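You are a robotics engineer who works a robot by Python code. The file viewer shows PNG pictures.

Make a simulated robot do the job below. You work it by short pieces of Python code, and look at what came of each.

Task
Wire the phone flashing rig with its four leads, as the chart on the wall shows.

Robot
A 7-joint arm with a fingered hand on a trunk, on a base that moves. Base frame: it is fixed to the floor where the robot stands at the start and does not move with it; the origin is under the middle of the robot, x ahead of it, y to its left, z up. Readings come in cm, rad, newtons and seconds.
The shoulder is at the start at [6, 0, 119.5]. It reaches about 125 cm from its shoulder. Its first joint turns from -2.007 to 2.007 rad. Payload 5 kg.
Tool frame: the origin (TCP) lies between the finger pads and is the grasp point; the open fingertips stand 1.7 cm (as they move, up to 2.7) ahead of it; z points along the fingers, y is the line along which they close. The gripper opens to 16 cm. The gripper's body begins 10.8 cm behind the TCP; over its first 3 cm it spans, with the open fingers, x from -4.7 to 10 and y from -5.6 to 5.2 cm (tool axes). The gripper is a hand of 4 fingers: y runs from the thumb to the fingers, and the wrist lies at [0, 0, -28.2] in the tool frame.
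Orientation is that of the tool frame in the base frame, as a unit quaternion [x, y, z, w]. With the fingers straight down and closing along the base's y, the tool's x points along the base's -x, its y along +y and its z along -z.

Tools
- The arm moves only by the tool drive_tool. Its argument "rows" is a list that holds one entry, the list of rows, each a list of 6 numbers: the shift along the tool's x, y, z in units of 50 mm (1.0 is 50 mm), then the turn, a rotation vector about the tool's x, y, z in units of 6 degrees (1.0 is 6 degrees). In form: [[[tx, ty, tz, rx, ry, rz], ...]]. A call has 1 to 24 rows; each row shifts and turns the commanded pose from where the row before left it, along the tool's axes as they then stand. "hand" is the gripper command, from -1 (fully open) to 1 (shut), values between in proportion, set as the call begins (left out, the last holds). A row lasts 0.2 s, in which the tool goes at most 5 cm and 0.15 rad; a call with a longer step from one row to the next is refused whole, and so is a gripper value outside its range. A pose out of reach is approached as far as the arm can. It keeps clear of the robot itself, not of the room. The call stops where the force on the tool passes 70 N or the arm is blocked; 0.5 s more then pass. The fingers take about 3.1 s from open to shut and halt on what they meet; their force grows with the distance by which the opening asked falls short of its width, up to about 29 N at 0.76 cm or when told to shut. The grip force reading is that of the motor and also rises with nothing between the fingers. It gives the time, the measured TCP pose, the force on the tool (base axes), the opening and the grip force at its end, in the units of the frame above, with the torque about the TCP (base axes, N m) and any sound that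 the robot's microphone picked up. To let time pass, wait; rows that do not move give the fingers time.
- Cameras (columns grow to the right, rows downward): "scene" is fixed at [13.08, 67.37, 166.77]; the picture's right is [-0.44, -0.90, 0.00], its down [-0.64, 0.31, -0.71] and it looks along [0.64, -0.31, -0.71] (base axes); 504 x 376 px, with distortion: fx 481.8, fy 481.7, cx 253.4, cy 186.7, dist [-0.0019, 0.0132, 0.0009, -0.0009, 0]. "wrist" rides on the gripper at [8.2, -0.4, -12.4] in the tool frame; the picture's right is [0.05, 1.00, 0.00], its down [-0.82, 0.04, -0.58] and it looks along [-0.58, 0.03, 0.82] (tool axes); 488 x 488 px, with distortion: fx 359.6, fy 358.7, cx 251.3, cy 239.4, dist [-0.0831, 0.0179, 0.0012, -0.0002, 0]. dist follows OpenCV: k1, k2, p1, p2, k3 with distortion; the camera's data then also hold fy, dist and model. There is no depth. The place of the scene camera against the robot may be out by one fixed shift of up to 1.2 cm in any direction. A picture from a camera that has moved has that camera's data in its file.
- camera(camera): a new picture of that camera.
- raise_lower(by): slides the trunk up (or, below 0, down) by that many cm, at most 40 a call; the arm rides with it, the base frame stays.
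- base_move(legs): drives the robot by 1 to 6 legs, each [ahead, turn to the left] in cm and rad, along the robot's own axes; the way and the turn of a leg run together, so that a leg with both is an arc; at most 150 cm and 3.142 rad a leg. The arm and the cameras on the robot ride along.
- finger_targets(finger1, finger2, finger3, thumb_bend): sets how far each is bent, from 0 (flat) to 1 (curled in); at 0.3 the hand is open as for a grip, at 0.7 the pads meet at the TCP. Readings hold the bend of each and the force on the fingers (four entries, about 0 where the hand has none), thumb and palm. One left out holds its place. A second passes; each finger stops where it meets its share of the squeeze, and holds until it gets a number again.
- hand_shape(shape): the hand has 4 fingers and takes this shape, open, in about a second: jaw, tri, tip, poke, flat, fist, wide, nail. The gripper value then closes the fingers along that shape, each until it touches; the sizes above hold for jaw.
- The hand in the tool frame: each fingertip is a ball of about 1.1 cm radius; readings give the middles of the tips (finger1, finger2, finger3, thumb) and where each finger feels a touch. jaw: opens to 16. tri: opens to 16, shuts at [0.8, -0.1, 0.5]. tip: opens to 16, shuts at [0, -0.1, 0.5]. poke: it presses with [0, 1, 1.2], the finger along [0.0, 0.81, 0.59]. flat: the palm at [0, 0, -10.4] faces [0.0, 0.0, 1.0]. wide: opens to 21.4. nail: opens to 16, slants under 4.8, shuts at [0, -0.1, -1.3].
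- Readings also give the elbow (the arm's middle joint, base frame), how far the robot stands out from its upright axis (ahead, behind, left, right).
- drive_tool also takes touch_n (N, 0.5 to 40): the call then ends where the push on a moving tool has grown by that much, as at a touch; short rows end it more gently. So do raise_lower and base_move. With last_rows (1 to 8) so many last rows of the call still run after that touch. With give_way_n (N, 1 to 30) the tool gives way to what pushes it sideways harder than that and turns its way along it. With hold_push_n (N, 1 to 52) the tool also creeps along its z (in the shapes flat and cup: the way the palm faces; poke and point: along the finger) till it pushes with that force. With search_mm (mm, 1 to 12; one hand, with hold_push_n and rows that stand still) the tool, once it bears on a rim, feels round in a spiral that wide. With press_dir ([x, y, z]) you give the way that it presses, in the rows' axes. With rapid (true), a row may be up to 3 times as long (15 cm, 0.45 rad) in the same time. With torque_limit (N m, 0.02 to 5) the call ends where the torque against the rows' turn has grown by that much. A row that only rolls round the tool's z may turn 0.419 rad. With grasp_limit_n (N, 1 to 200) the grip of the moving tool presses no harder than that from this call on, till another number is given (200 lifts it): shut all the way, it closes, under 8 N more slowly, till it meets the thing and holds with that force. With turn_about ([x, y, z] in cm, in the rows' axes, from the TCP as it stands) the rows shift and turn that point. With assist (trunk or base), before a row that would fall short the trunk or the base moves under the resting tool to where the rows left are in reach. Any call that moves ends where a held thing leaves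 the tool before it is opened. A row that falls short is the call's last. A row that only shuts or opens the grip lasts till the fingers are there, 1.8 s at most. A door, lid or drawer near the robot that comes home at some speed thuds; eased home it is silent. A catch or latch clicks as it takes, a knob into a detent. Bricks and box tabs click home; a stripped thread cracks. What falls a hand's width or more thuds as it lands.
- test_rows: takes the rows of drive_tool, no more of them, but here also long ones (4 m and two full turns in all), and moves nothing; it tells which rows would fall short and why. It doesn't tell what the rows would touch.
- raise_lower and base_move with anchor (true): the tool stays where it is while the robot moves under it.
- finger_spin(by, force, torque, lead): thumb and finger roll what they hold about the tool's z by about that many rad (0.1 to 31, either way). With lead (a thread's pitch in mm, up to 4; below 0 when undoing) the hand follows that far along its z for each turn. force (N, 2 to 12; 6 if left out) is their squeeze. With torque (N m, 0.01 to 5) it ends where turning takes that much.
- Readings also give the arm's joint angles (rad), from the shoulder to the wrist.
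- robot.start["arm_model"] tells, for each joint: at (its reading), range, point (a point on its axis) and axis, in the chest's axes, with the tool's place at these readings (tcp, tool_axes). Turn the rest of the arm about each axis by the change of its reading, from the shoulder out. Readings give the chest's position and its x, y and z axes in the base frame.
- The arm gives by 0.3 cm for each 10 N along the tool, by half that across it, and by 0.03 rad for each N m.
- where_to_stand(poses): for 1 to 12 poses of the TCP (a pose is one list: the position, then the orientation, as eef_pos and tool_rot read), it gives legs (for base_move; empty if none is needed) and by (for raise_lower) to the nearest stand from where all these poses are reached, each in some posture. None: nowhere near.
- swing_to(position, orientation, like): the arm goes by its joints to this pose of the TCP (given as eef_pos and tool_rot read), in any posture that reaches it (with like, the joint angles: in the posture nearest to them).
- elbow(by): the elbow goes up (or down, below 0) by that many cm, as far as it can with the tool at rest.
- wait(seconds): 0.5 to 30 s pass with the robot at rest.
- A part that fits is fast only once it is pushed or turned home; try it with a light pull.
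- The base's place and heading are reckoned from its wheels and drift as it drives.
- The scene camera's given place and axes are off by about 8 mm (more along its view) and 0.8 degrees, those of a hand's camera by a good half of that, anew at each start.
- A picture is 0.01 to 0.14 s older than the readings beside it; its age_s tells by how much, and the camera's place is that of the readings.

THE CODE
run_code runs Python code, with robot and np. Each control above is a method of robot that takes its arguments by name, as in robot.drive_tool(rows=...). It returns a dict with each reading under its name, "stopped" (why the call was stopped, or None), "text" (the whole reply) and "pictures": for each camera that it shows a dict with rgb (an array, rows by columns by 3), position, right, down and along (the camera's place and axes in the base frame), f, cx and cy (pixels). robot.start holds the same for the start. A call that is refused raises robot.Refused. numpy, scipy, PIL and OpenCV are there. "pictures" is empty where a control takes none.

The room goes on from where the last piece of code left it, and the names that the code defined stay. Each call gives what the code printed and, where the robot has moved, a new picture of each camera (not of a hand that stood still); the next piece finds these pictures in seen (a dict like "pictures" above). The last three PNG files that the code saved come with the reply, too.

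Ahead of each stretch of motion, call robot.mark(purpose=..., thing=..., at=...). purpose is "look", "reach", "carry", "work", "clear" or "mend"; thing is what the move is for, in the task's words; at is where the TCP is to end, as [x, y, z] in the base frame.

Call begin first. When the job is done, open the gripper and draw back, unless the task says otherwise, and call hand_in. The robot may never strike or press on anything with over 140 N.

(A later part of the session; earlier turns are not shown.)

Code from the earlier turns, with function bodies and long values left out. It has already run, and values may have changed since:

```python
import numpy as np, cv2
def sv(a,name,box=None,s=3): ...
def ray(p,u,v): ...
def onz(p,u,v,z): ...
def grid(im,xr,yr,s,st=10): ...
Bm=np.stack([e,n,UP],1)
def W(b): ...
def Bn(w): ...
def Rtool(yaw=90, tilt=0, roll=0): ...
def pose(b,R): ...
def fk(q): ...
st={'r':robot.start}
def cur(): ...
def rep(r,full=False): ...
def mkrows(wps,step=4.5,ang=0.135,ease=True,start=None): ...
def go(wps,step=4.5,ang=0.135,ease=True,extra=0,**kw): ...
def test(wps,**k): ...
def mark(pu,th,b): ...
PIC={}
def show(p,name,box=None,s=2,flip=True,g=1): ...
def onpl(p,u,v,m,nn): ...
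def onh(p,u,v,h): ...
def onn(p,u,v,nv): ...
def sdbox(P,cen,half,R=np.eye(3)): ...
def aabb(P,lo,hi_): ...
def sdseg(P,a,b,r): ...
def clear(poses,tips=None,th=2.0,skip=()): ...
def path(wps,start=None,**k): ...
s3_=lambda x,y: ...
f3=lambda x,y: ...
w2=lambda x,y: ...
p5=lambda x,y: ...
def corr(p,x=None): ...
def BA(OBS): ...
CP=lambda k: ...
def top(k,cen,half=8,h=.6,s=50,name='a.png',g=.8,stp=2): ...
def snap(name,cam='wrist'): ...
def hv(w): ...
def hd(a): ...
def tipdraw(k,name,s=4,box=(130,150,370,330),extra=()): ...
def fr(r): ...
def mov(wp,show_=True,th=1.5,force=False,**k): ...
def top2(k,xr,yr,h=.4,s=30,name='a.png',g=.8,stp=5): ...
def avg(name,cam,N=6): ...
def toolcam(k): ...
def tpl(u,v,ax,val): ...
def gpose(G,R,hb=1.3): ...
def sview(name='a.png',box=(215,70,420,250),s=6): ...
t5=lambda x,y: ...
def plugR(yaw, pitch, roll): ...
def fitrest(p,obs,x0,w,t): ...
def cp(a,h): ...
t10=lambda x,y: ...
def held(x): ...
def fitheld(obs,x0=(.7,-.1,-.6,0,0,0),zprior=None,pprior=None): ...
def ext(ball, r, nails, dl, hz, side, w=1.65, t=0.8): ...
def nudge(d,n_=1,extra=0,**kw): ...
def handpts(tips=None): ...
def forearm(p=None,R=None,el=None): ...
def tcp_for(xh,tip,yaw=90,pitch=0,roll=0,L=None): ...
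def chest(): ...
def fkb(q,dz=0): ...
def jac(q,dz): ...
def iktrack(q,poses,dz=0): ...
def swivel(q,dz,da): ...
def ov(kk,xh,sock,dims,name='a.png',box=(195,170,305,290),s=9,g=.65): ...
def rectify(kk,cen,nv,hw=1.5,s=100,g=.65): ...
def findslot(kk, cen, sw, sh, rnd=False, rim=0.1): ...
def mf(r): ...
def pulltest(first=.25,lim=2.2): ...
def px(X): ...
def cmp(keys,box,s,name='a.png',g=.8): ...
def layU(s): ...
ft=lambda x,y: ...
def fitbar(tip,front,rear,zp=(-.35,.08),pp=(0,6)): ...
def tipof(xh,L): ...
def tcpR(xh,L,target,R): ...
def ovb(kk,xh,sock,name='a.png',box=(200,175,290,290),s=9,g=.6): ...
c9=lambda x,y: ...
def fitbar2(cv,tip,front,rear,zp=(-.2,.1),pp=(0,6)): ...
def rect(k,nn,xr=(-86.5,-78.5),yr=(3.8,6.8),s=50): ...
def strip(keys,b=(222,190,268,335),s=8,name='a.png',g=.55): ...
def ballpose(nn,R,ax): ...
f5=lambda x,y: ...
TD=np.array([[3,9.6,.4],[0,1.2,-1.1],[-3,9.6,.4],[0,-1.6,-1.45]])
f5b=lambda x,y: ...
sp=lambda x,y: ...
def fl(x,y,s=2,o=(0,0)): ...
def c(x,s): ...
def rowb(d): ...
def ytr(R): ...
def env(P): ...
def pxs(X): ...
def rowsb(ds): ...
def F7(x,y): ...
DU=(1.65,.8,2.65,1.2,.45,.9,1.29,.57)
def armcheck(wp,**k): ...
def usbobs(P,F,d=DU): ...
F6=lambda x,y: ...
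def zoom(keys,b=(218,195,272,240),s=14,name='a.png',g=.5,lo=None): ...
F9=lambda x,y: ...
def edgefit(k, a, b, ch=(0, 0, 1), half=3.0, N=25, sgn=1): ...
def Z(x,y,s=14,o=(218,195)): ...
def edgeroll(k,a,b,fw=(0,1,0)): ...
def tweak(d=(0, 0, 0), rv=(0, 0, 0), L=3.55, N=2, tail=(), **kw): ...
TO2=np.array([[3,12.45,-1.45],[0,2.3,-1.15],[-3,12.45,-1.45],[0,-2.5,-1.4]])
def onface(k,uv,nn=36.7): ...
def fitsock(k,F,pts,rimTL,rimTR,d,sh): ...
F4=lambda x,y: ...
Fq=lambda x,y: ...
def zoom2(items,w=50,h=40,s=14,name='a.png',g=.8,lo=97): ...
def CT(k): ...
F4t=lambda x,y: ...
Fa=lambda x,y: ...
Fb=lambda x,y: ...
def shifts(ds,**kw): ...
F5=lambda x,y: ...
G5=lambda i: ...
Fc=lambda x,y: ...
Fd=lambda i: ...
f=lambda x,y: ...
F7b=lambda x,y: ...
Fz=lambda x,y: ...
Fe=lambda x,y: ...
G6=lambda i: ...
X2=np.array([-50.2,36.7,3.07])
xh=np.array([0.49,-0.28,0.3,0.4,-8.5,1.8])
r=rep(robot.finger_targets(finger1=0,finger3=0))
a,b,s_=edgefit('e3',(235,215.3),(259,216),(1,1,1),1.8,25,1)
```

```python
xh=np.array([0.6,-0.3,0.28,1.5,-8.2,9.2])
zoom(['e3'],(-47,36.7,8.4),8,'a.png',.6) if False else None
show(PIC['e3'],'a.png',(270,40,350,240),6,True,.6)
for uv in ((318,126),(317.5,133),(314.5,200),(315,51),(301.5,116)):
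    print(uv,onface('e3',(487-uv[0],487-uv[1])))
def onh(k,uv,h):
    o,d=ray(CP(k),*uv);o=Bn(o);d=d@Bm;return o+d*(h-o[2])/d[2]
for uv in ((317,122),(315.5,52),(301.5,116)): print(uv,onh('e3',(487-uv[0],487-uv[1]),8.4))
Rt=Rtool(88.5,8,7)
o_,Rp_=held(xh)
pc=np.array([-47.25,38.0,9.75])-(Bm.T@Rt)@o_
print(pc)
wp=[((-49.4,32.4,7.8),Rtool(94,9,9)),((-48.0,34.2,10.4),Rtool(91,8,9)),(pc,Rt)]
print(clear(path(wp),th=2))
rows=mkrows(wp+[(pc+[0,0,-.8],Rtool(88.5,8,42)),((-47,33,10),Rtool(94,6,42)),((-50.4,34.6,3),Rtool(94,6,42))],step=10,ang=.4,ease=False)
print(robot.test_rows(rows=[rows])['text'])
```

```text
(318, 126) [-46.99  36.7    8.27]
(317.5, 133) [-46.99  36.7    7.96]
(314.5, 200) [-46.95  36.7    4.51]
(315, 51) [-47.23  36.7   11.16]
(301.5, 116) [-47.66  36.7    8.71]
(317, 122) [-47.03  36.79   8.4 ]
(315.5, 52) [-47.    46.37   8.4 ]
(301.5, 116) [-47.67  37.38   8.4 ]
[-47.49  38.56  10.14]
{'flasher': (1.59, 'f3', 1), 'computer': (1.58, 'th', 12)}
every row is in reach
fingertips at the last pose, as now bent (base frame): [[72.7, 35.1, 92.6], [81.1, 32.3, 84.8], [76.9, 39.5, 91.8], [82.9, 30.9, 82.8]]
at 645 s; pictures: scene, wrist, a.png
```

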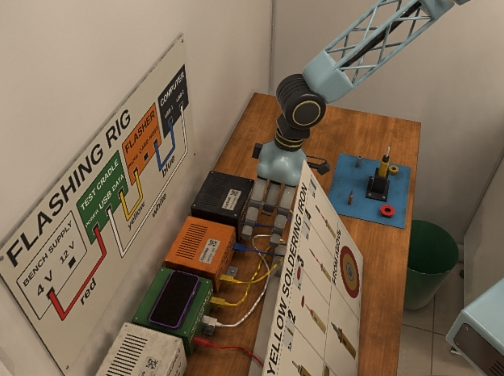

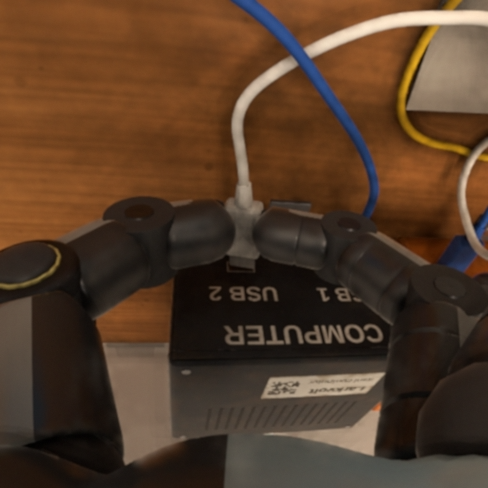

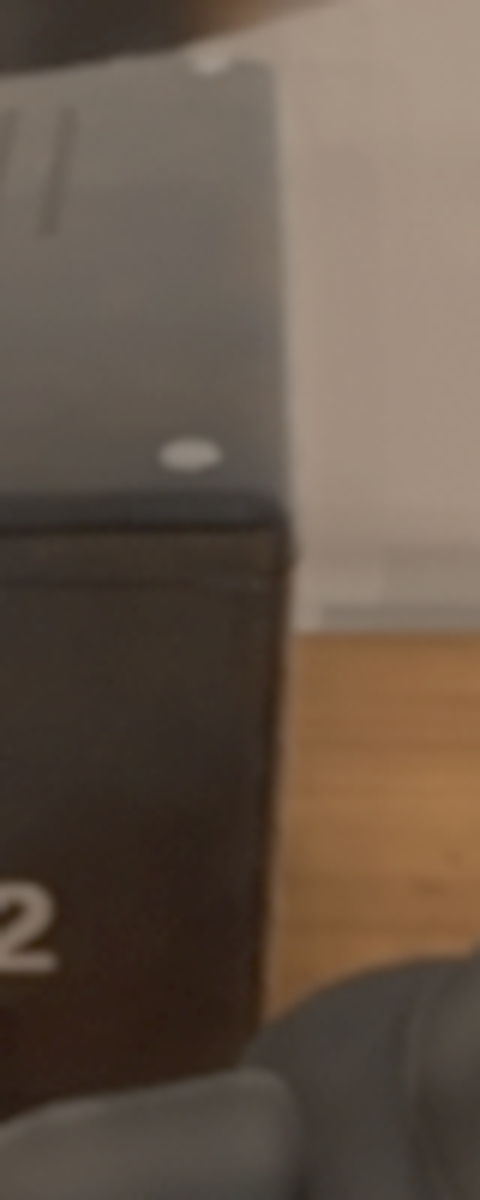

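```python
pc=np.array([-47.3,38.1,9.6])-(Bm.T@Rt)@o_
mark('mend','white lead plug, to regrip it on the computer top edge',pc)
wp=[((-49.4,32.4,7.8),Rtool(94,9,9)),((-48.0,34.2,10.4),Rtool(91,8,9)),(pc,Rt)]
r=mov(wp,step=2.5,ease=True,touch_n=3.5)
if r: print(r['bend'],r['finger forces'],r['fingertips'],r['touch'],r.get('mean force'))
avg('e4','wrist')
show(PIC['e4'],'a.png',None,2,True,.7)
ov('e4',xh,X2,DU,'b.png',box=(190,170,310,300),s=7)
```

```text
clear {'computer': (1.42, 'th', 18)}
t 649.8 stop None tcp [-47.39  38.83  10.15] z [-0.12  0.15 -0.98] x [-0.04 -0.99 -0.15] F [ 0.24 -1.   -0.4 ] w 13.28 gf 21.9
[0.0, 0.74, 0.07, 0.6] [0.1, 21.5, 0.1, 0.0, 22.4, 0.0] [[2.98, 12.58, -1.65], [0.05, 1.21, -1.06], [-2.95, 11.85, -0.79], [0.01, -1.83, -1.13]] [None, [0.12, 0.41, -0.14], None, [0.1, -1.08, 0.21]] None
at 650 s; pictures: scene, wrist, a.png, b.png
```

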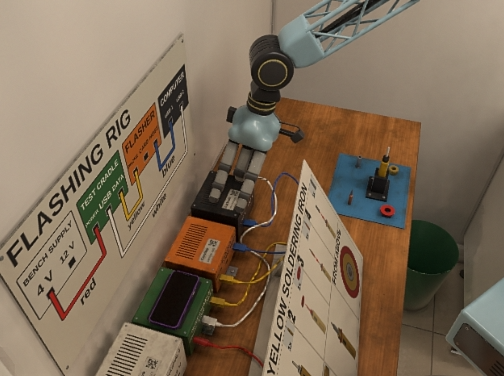

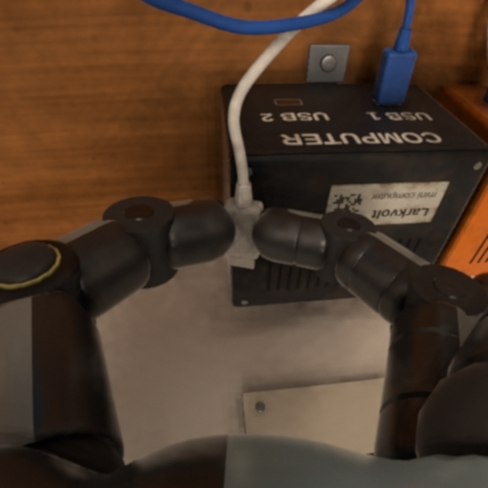

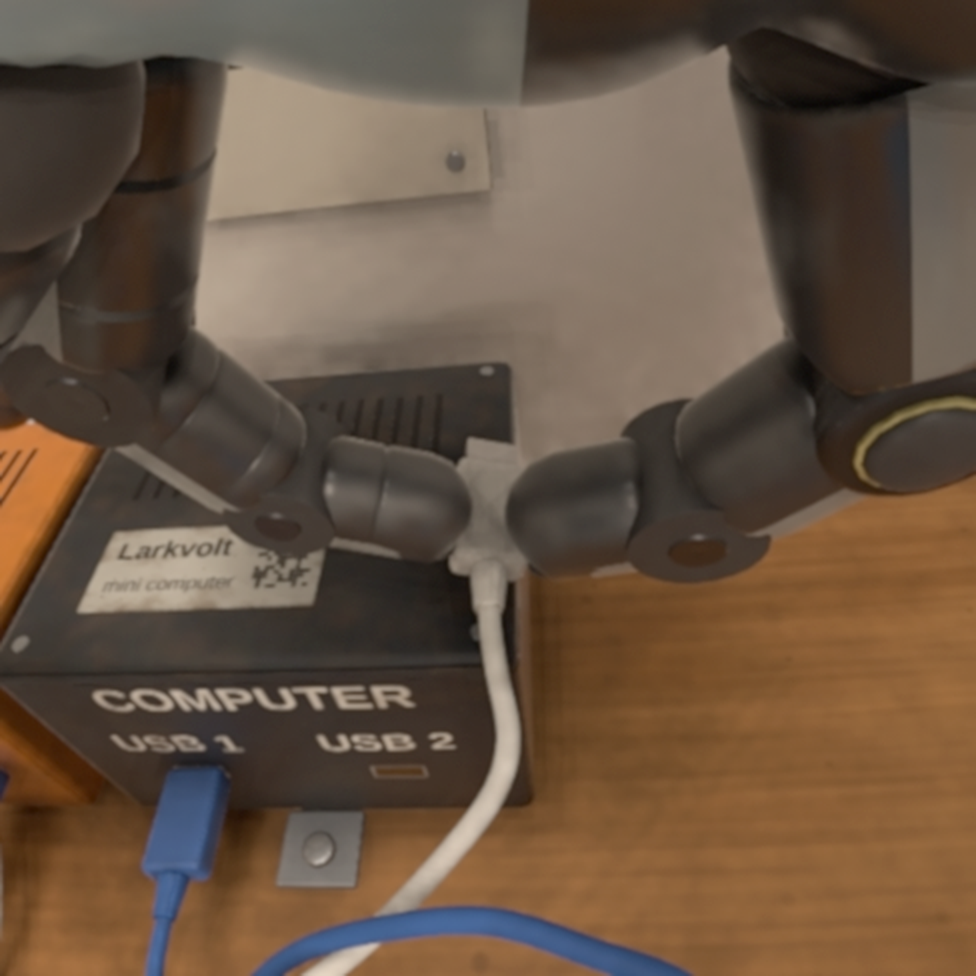

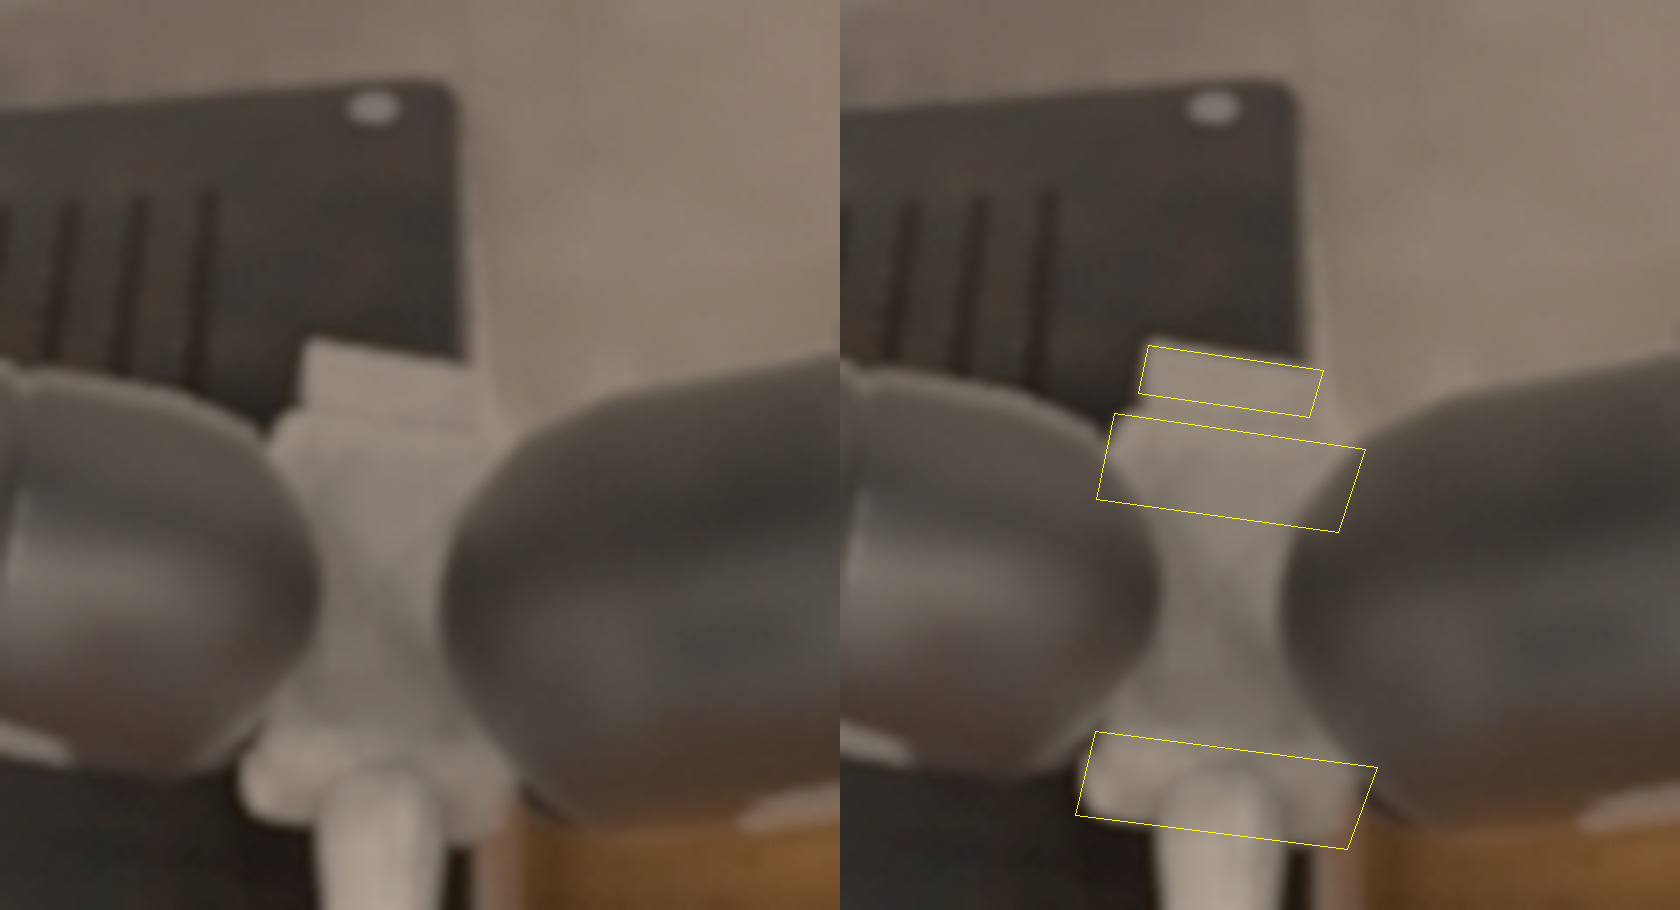

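```python
for uv in ((255.1,184.3),(256.8,221.),(257.8,295.7),(258.3,328)):
    print(uv,onh('e4',(487-uv[0],487-uv[1]),8.4))
def tri2(obs):
    A=np.zeros((3,3));b=np.zeros(3)
    for k,uv in obs:
        o,d=ray(CP(k),487-uv[0],487-uv[1]);o=Bn(o);d=d@Bm;d=d/np.linalg.norm(d);M=np.eye(3)-np.outer(d,d);A+=M;b+=M@o
    return np.linalg.solve(A,b)
print('front screw',tri2([('e3',(301.2,115.3)),('e4',(237.2,316))]),'back screw',tri2([('e3',(304.5,50)),('e4',(243,185))]))
print('front top edge',onface('e4',(487-200,487-333)),onface('e4',(487-250,487-332)))
p,R=cur();o_,Rp_=held(xh);Rb=Bm.T@R
for nm,m in dict(rearC=(0,0,0),frontC=(2.65,0,0),rTW=(0,.825,.4),rBE=(0,-.825,-.4),fBE=(2.65,-.825,-.4),rBW=(0,.825,-.4),fBW=(2.65,.825,-.4)).items(): print(nm,p+Rb@(o_+Rp_@np.array(m)))
print(ytr(R))
```

```text
(255.1, 184.3) [-46.9   46.77   8.4 ]
(256.8, 221.0) [-46.84  43.44   8.4 ]
(257.8, 295.7) [-46.86  38.51   8.4 ]
(258.3, 328) [-46.87  36.87   8.4 ]
front screw [-47.72  37.49   8.39] back screw [-47.64  46.75   8.43]
front top edge [-49.27  36.7    8.44] [-47.21  36.7    8.39]
rearC [-47.15  38.27   9.75]
frontC [-47.14  40.92   9.77]
rTW [-47.83  38.27  10.36]
rBE [-46.47  38.27   9.14]
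fBE [-46.46  40.92   9.16]
rBW [-48.05  38.27   9.59]
fBW [-48.05  40.92   9.61]
[88.45  8.41  6.94]
at 650 s; pictures: none, as the robot has not moved
```

```python
def fr(r): print(r['bend'],r['finger forces'],r['fingertips'][1],r['fingertips'][3],r['touch'][1],r['touch'][3],'meanF',None if r.get('mean force') is None else np.array(r['mean force'])@Bm)
r=shifts([(0,0,-.4),(0,0,-.3),(0,0,-.2),(0,0,-.15),(0,0,-.15),(0,0,-.15)],touch_n=3.5);fr(r)
if r['stopped'] or abs(r['contact_force'][2])>2:
    r=rep(robot.drive_tool(rows=[[[0.]*6]*4],hand=1,grasp_limit_n=7,hold_push_n=9));fr(r);print(r['text'][:300])
avg('e5','wrist')
strip(['e4','e5'],(190,190,300,335),7,'a.png',.7)
```

```text
t 651.4 stop stopped in row 4: the force on the tool changed by as much as was asked; the commanded pose now lies on the row's line, as far along as the tool got tcp [-47.54  38.83   9.46] z [-0.12  0.15 -0.98] x [-0.04 -0.99 -0.15] F [ 0.39 -1.01  0.  ] w 13.33 gf 24.3
[0.0, 0.75, 0.07, 0.59] [0.0, 23.2, 0.1, 0.1, 26.5, 0.1] [0.04, 1.01, -1.46] [0.0, -1.9, -1.02] [0.09, 0.2, -0.4] [0.11, -1.21, 0.37] meanF None
t 652.9 stop None tcp [-47.47  38.96   8.54] z [-0.12  0.15 -0.98] x [-0.04 -0.99 -0.15] F [1.22 0.45 5.8 ] w 0.0 gf 7.4
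[0.18, 0.76, 0.19, 0.85] [0.7, 0.0, 0.2, 0.1, 0.0, 0.1] [-0.01, 0.67, -1.32] [-0.02, -1.12, -1.46] None None meanF [0.46 0.12 2.02]
t: 652.9
eef_pos: [86.29, 33.35, 88.47]
tool_rot: [-0.382, 0.919, 0.085, 0.045]
contact_force: [1.2, -0.5, 5.8]
mean force: [0.42, -0.23, 2.02]
torque: [-0.02, 0.06, 0.02]
grip_width: 0.0
finger_force: 7.4
shape: nail
bend: [0.18, 0.76, 0.19, 0.85]
finger forces: [0.7, 0.0, 0.2, 0.1, 0.0, 0.1]
finge
at 653 s; pictures: scene, wrist, a.png
```

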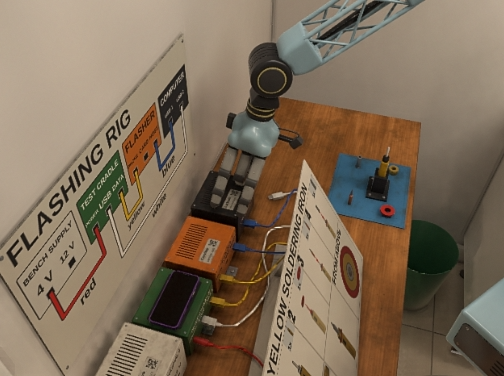

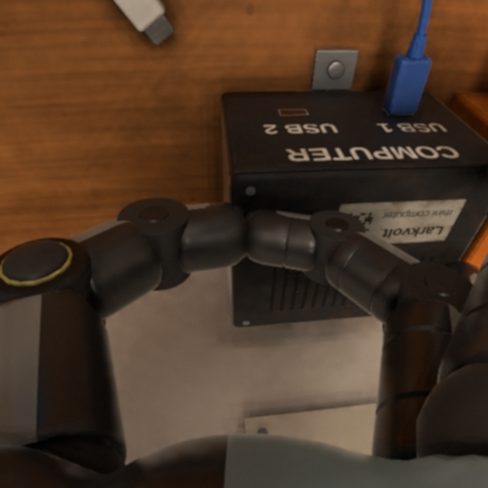

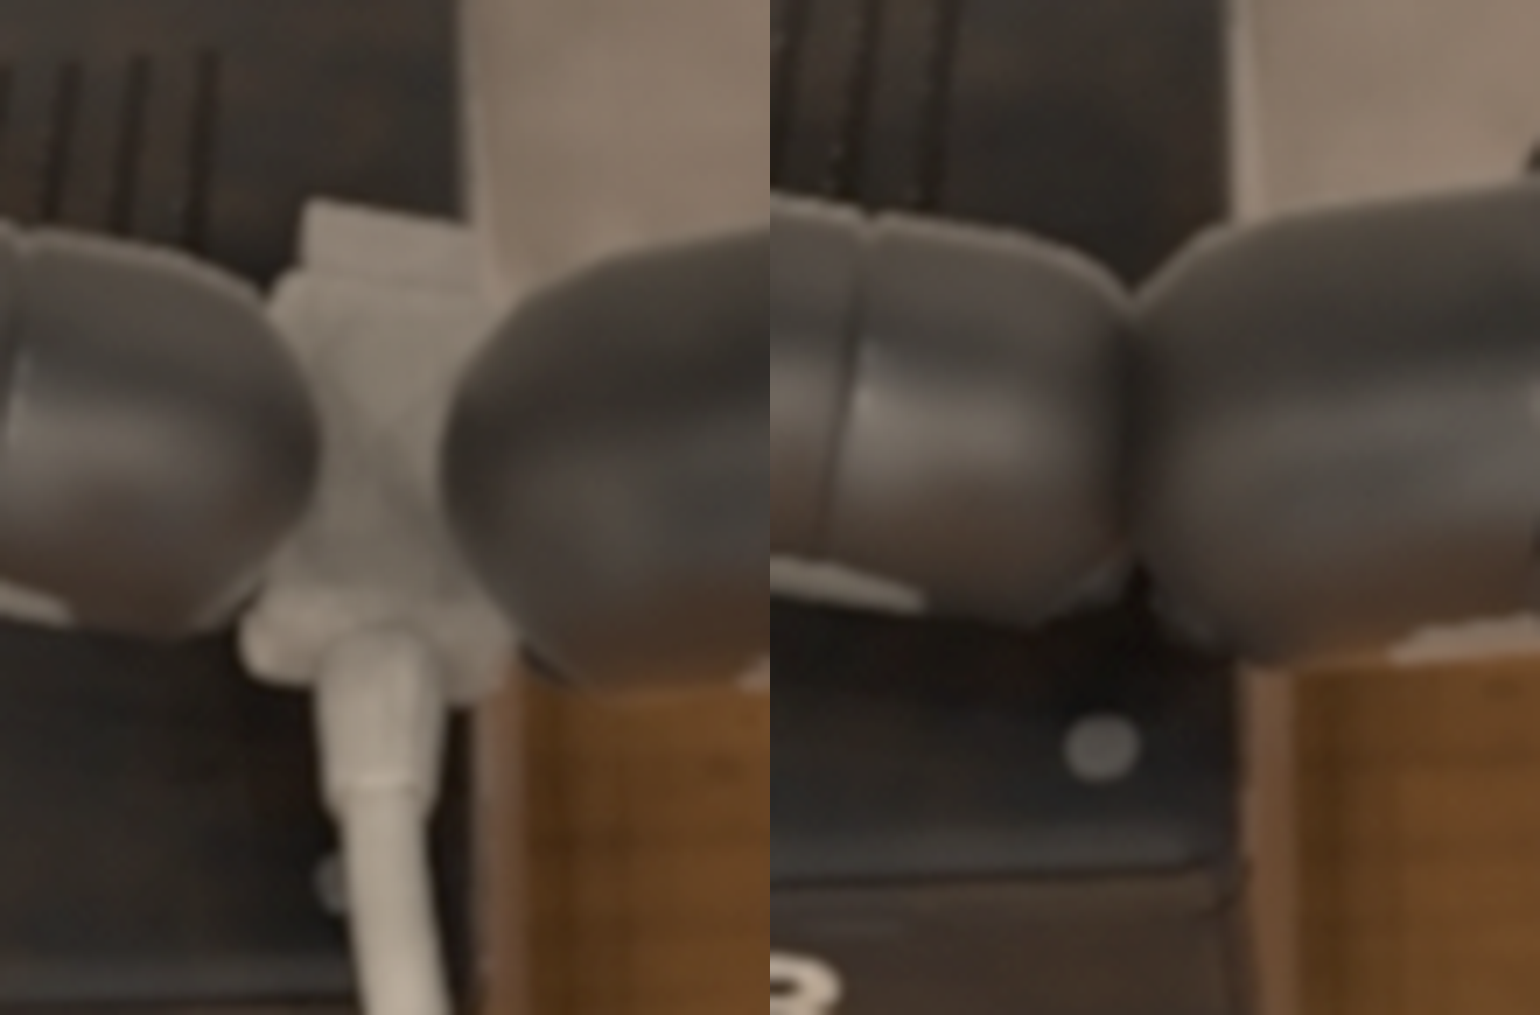

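```python
avg('se5','scene',8)
sv(PIC['se5']['rgb'],'a.png',(170,130,350,360),5)
show(PIC['e5'],'b.png',None,2,True,.7)
top('e5',(-44,31),6,.5,80,'c.png',stp=1)
```

```text
at 653 s; pictures: a.png, b.png, c.png
```

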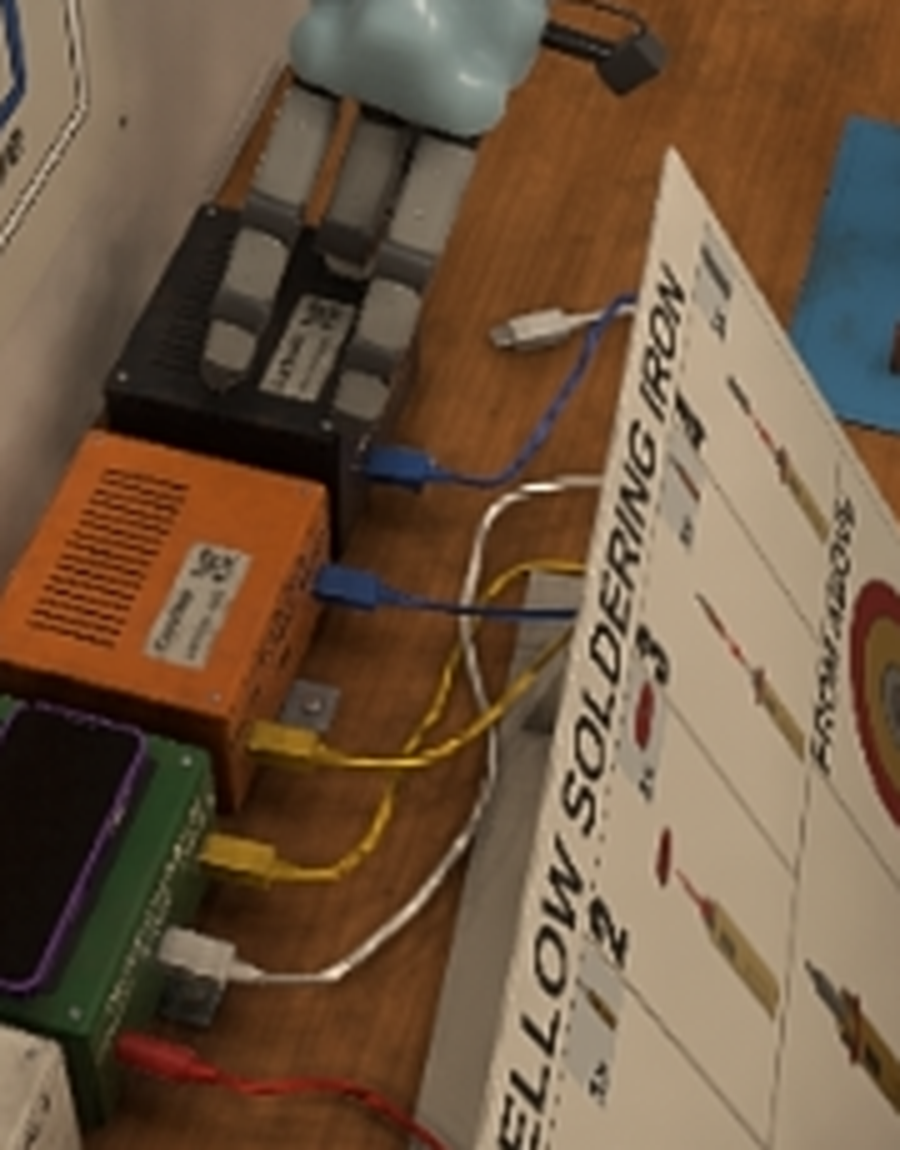

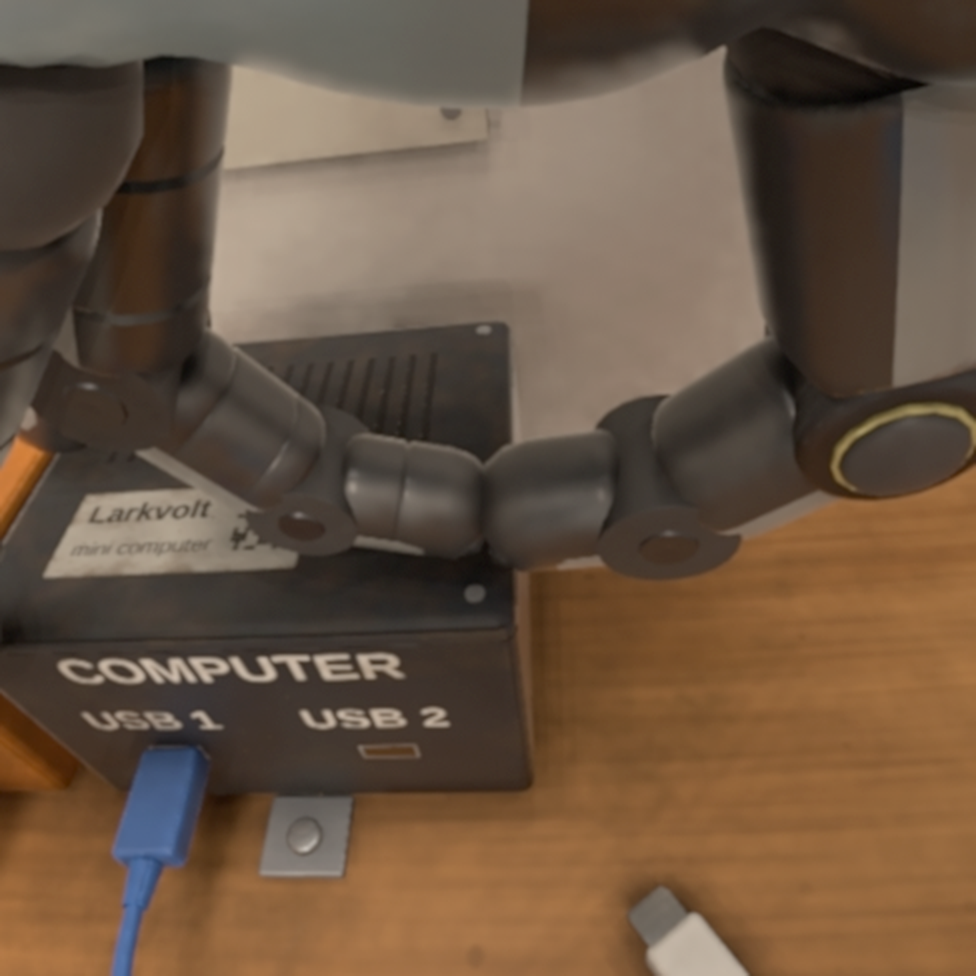

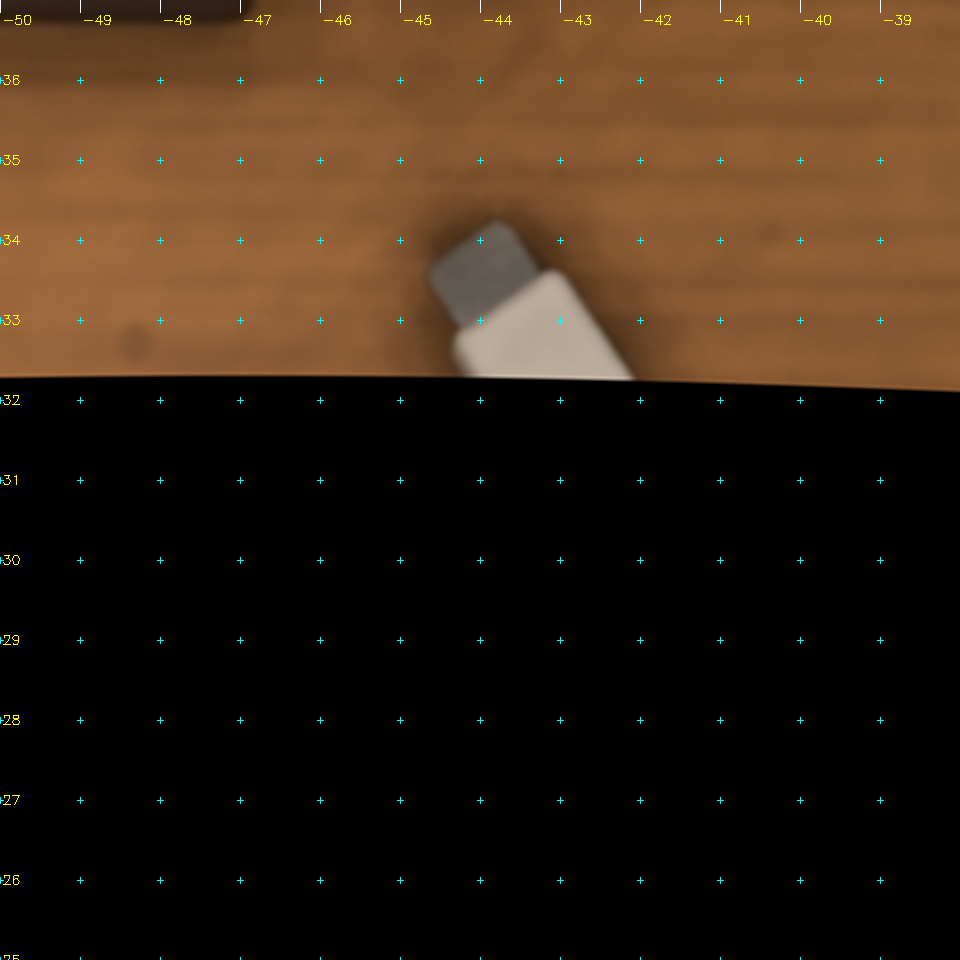

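```python
Rp=Rtool(123,8,9);G=np.array([-42.58,31.4])
ph=gpose(G,Rp,hb=3.6);print(ph)
mark('mend','white lead plug (fallen on the bench)',gpose(G,Rp,1.2))
wp=[((-47.0,38.4,10.2),Rtool(89,8,9)),((-44.2,34.0,10.0),Rtool(102,8,10)),((-42.9,32.0,6.5),Rtool(118,8,10)),(ph,Rp)]
print(clear(path(wp),TD,2.));print(clear(path(wp),TO2,2.));print(clear([(gpose(G,Rp,1.2),Rp)],TD,2.),clear([(gpose(G,Rp,1.2),Rp)],TO2,2.))
print(robot.test_rows(rows=[mkrows(wp,step=10,ang=.4,ease=False)])['text'])
```

```text
[-42.97  31.36   2.35]
{'computer': (-0.49, 'f1', 0), 'table': (1.95, 'f1', 21)}
{'computer': (0.45, 'f2', 0)}
{'table': (-0.45, 'f1', 0)} {'table': (-0.29, 'th', 0)}
every row is in reach
fingertips at the last pose, as now bent (base frame): [[73.5, 23.6, 83.4], [83.7, 24.7, 83.5], [74.7, 29.5, 84.1], [85.5, 24.4, 83.3]]
at 653 s; pictures: scene, wrist
```

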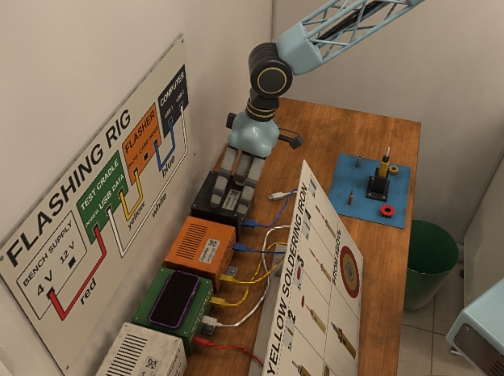

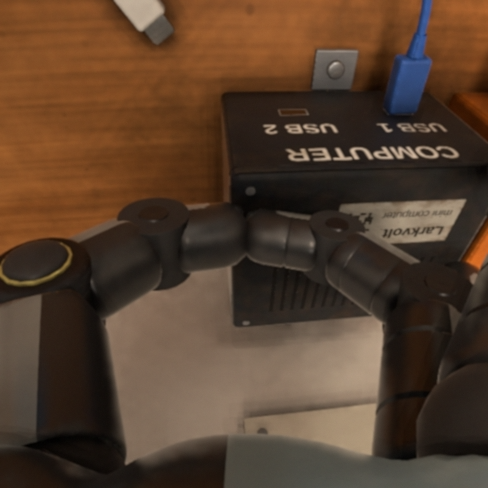

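```python
ph=gpose(G,Rp,hb=4.0)
wp=[((-47.0,38.4,10.2),Rtool(89,8,9)),((-44.2,34.0,10.0),Rtool(102,8,10)),((-42.9,32.0,6.5),Rtool(118,8,10)),(ph,Rp)]
print(armcheck(wp))
r=go(wp,step=3.5,hand=hv(2.8),grasp_limit_n=200);fr(r)
avg('e6','wrist')
show(PIC['e6'],'a.png',None,2,True,.7)
top('e6',(-43,30.5),5,.8,100,'b.png',stp=1)
```

```text
([12.8, 14.6, 15.5, 16.6, 16.8, 16.5, 15.3, 14.5], array([ 0.61,  1.26,  1.07,  1.79, -1.11,  0.94, -1.9 ]), array([-26.8,  -8.5,  53.1]))
t 654.8 stop None tcp [-43.27  31.43   2.72] z [-0.21  0.03 -0.98] x [ 0.52 -0.84 -0.14] F [ 0.49 -0.23  0.5 ] w 2.67 gf 0.0
Traceback (most recent call last):
  File "code381", line 4, in <module>
    r=go(wp,step=3.5,hand=hv(2.8),grasp_limit_n=200);fr(r)
                                                     ~~^^^
  File "code378", line 1, in fr
    def fr(r): print(r['bend'],r['finger forces'],r['fingertips'][1],r['fingertips'][3],r['touch'][1],r['touch'][3],'meanF',None if r.get('mean force') is None else np.array(r['mean force'])@Bm)
                                                                                        ~^^^^^^^^^
KeyError: 'touch'
at 655 s; pictures: scene, wrist
```

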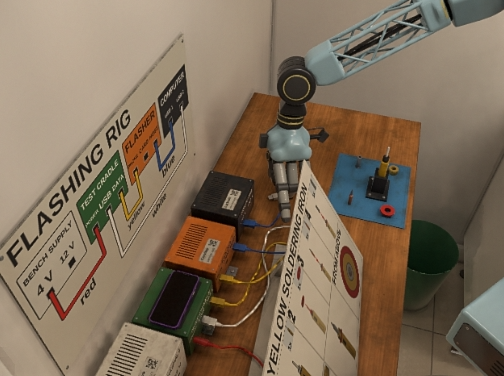

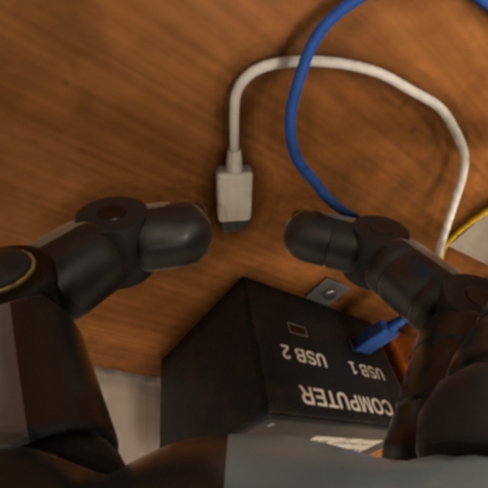

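```python
def fr(r):
    t=r.get('touch') or [None]*4
    print(r['bend'],r['finger forces'],r['fingertips'],t[1],t[3],'meanF',None if r.get('mean force') is None else np.array(r['mean force'])@Bm)
fr(st['r'])
avg('e6','wrist');avg('se6','scene',6)
show(PIC['e6'],'a.png',(200,230,300,360),8,True,.7)
top('e6',(-45,29.5),7,.8,70,'b.png',stp=1)
sv(PIC['se6']['rgb'],'c.png',(220,150,340,270),7)
```

```text
[0.02, 0.68, 0.01, 0.53] [0.0, 0.0, 0.0, 0.0, 0.1, 0.0] [[2.93, 12.46, -1.51], [-0.05, 2.39, -1.02], [-2.98, 12.44, -1.46], [-0.07, -2.61, -1.42]] None None meanF None
at 655 s; pictures: a.png, b.png, c.png
```

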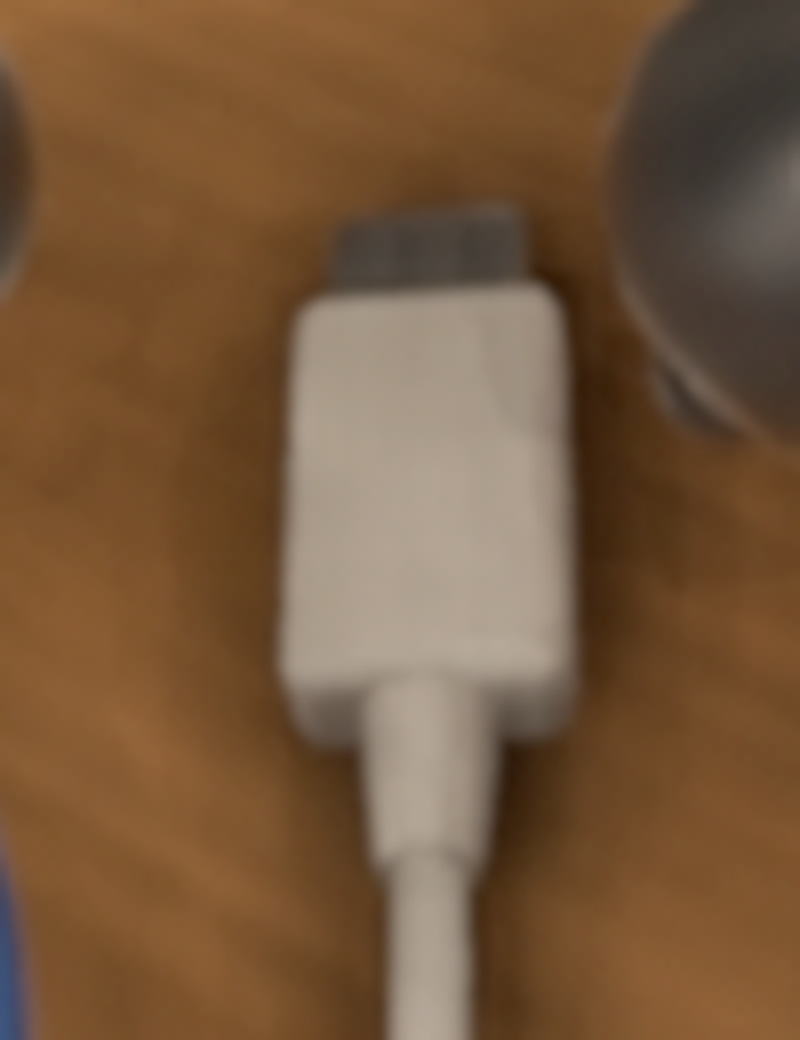

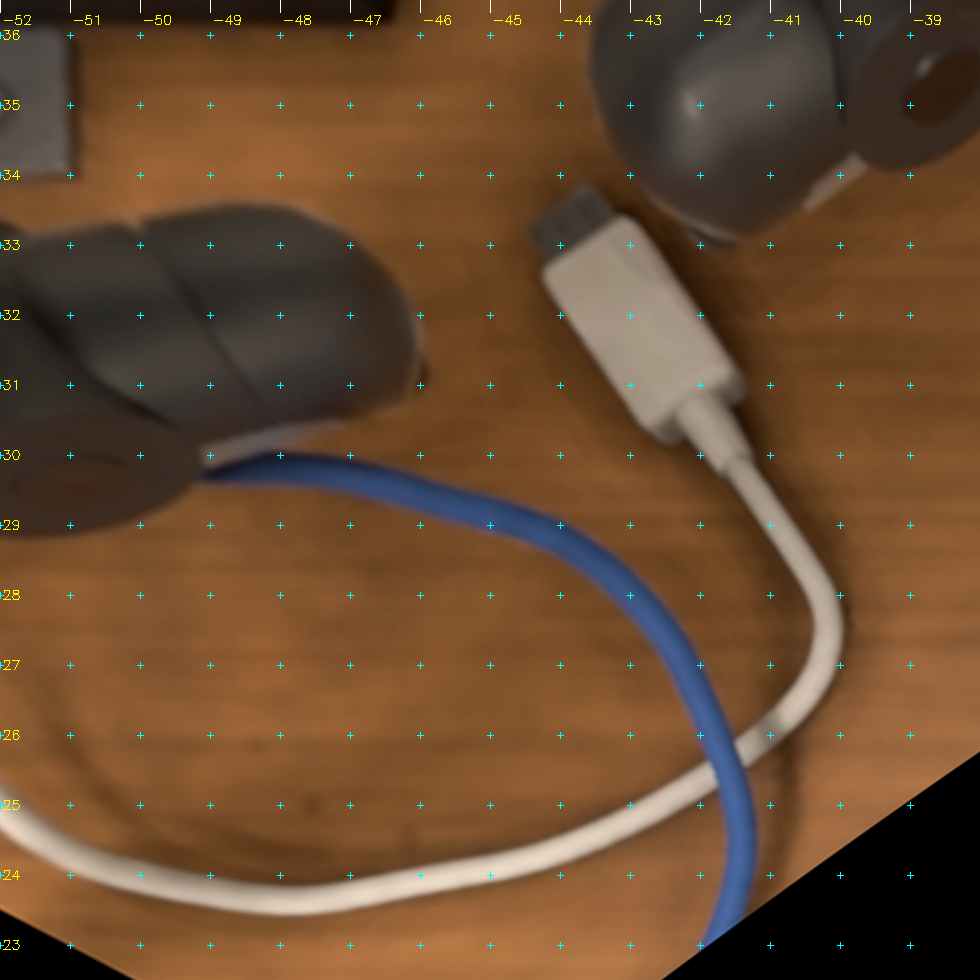

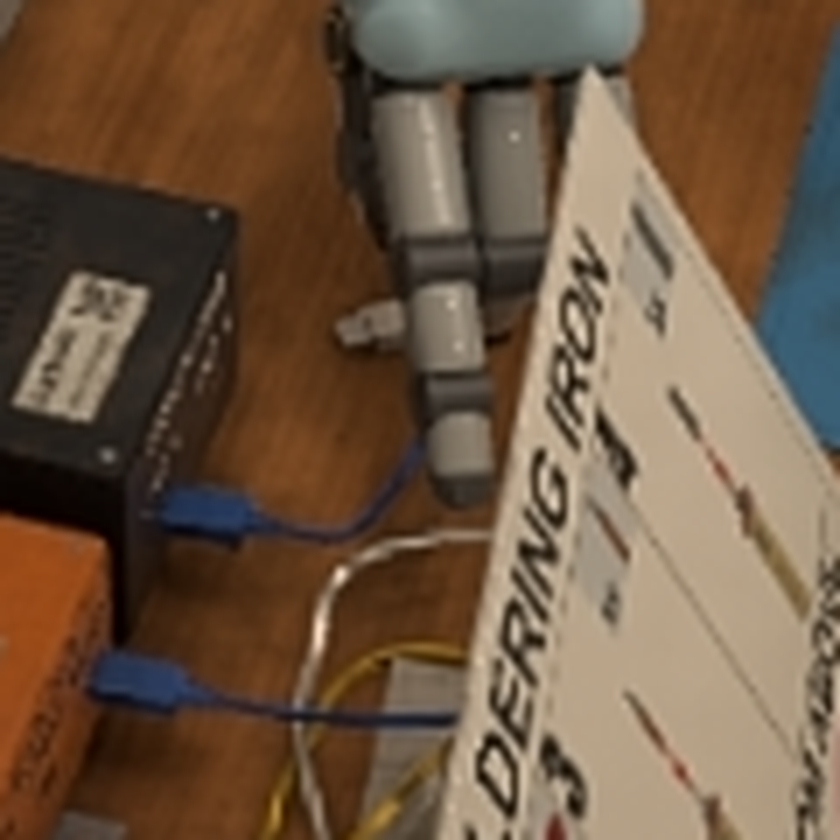

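```python
hd=np.radians(124.3);G=np.array([-42.15,30.85])+.4*np.array([np.cos(hd),np.sin(hd)])
Rp=Rtool(124.3,8,9);pg=gpose(G,Rp,hb=1.75);print(pg)
r=go([(pg,Rp)],step=1.0,touch_n=4);fr(r)
if not r['stopped']:
    r=shifts([(0,0,-.2)]*4,touch_n=3);fr(r)
avg('e7','wrist')
strip(['c2','c3','e7'],(180,190,310,335),4,'a.png',.7)
```

```text
[-42.77  31.13   0.5 ]
t 656.2 stop None tcp [-42.69  30.91   0.28] z [-0.2   0.03 -0.98] x [ 0.54 -0.83 -0.14] F [-0.89  0.81  0.7 ] w 2.66 gf 0.1
[0.02, 0.68, 0.01, 0.53] [0.0, 0.0, 0.0, 0.0, 0.4, 0.0] [[2.93, 12.46, -1.51], [-0.05, 2.39, -1.02], [-2.98, 12.44, -1.46], [-0.01, -2.6, -1.45]] None [0.81, -2.75, -0.38] meanF None
t 657.2 stop stopped in row 2: the force on the tool changed by as much as was asked; the commanded pose now lies on the row's line, as far along as the tool got tcp [-42.66  30.93   0.27] z [-0.2   0.03 -0.98] x [ 0.54 -0.83 -0.14] F [-0.43 -0.13  2.1 ] w 2.69 gf 0.1
[0.02, 0.68, 0.01, 0.53] [0.0, 0.0, 0.0, 0.1, 1.8, 0.0] [[2.93, 12.46, -1.51], [-0.05, 2.39, -1.02], [-2.98, 12.44, -1.46], [-0.01, -2.6, -1.45]] None [0.66, -2.83, -0.23] meanF None
at 657 s; pictures: scene, wrist, a.png
```

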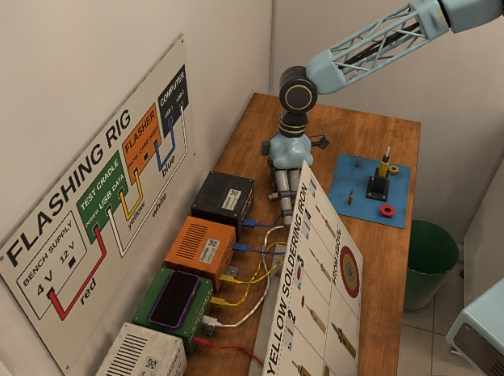

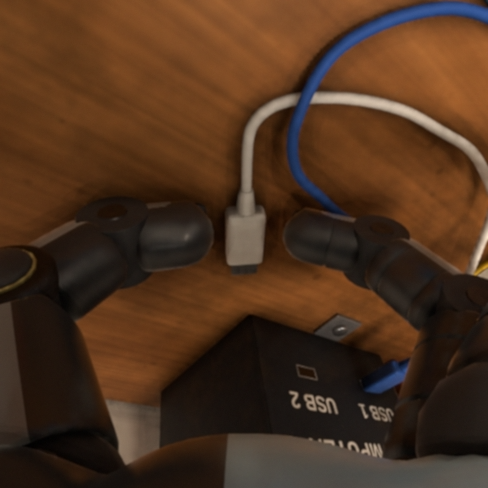

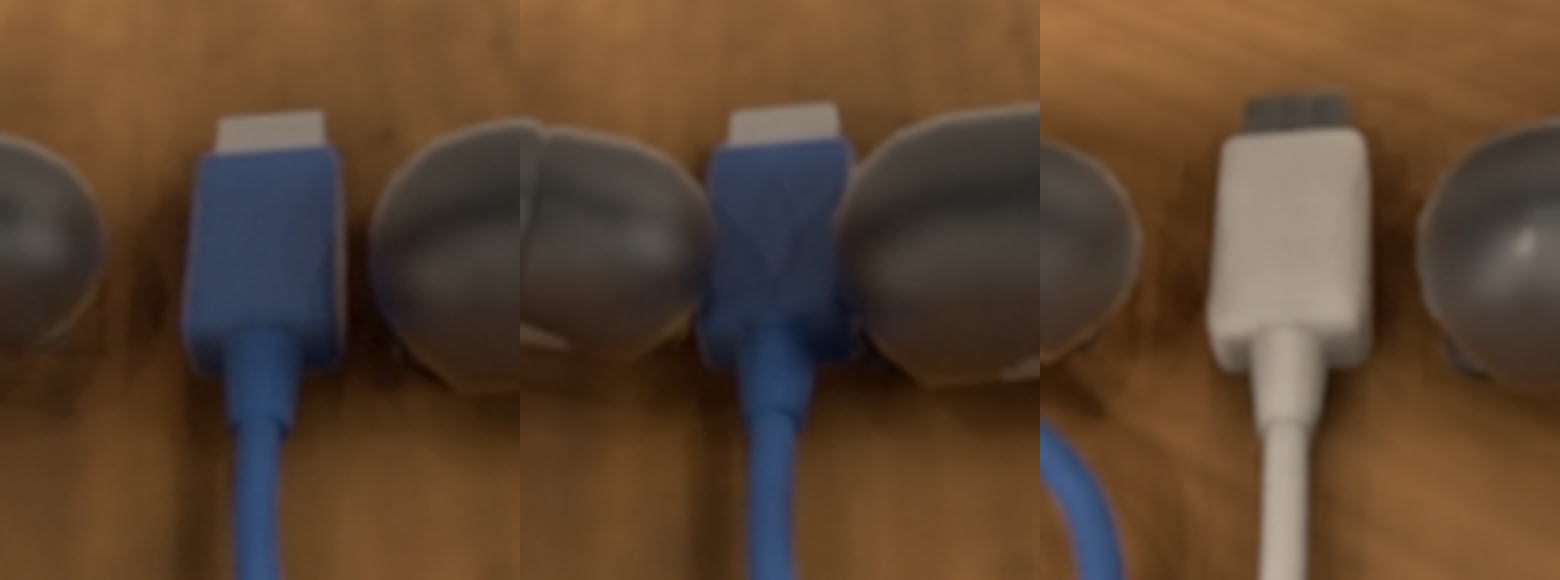

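```python
r=rep(robot.drive_tool(rows=[[[0.]*6]*5],hand=1,grasp_limit_n=9,hold_push_n=4));fr(r)
avg('e8','wrist')
strip(['c3','d3','e8'],(190,190,300,335),5,'a.png',.7)
```

```text
t 659.7 stop None tcp [-42.7   30.96   0.4 ] z [-0.2   0.03 -0.98] x [ 0.54 -0.83 -0.14] F [-0.39 -1.05  5.4 ] w 0.84 gf 4.5
[0.11, 0.73, 0.15, 0.58] [0.0, 8.3, 0.0, 0.0, 5.5, 0.0] [[3.03, 11.31, -0.46], [0.04, 1.28, -1.13], [-3.02, 10.98, -0.41], [-0.05, -1.88, -1.37]] [-0.1, 0.66, -0.57] [0.33, -1.02, -0.49] meanF [ 0.02 -0.28  4.13]
at 660 s; pictures: scene, wrist, a.png
```

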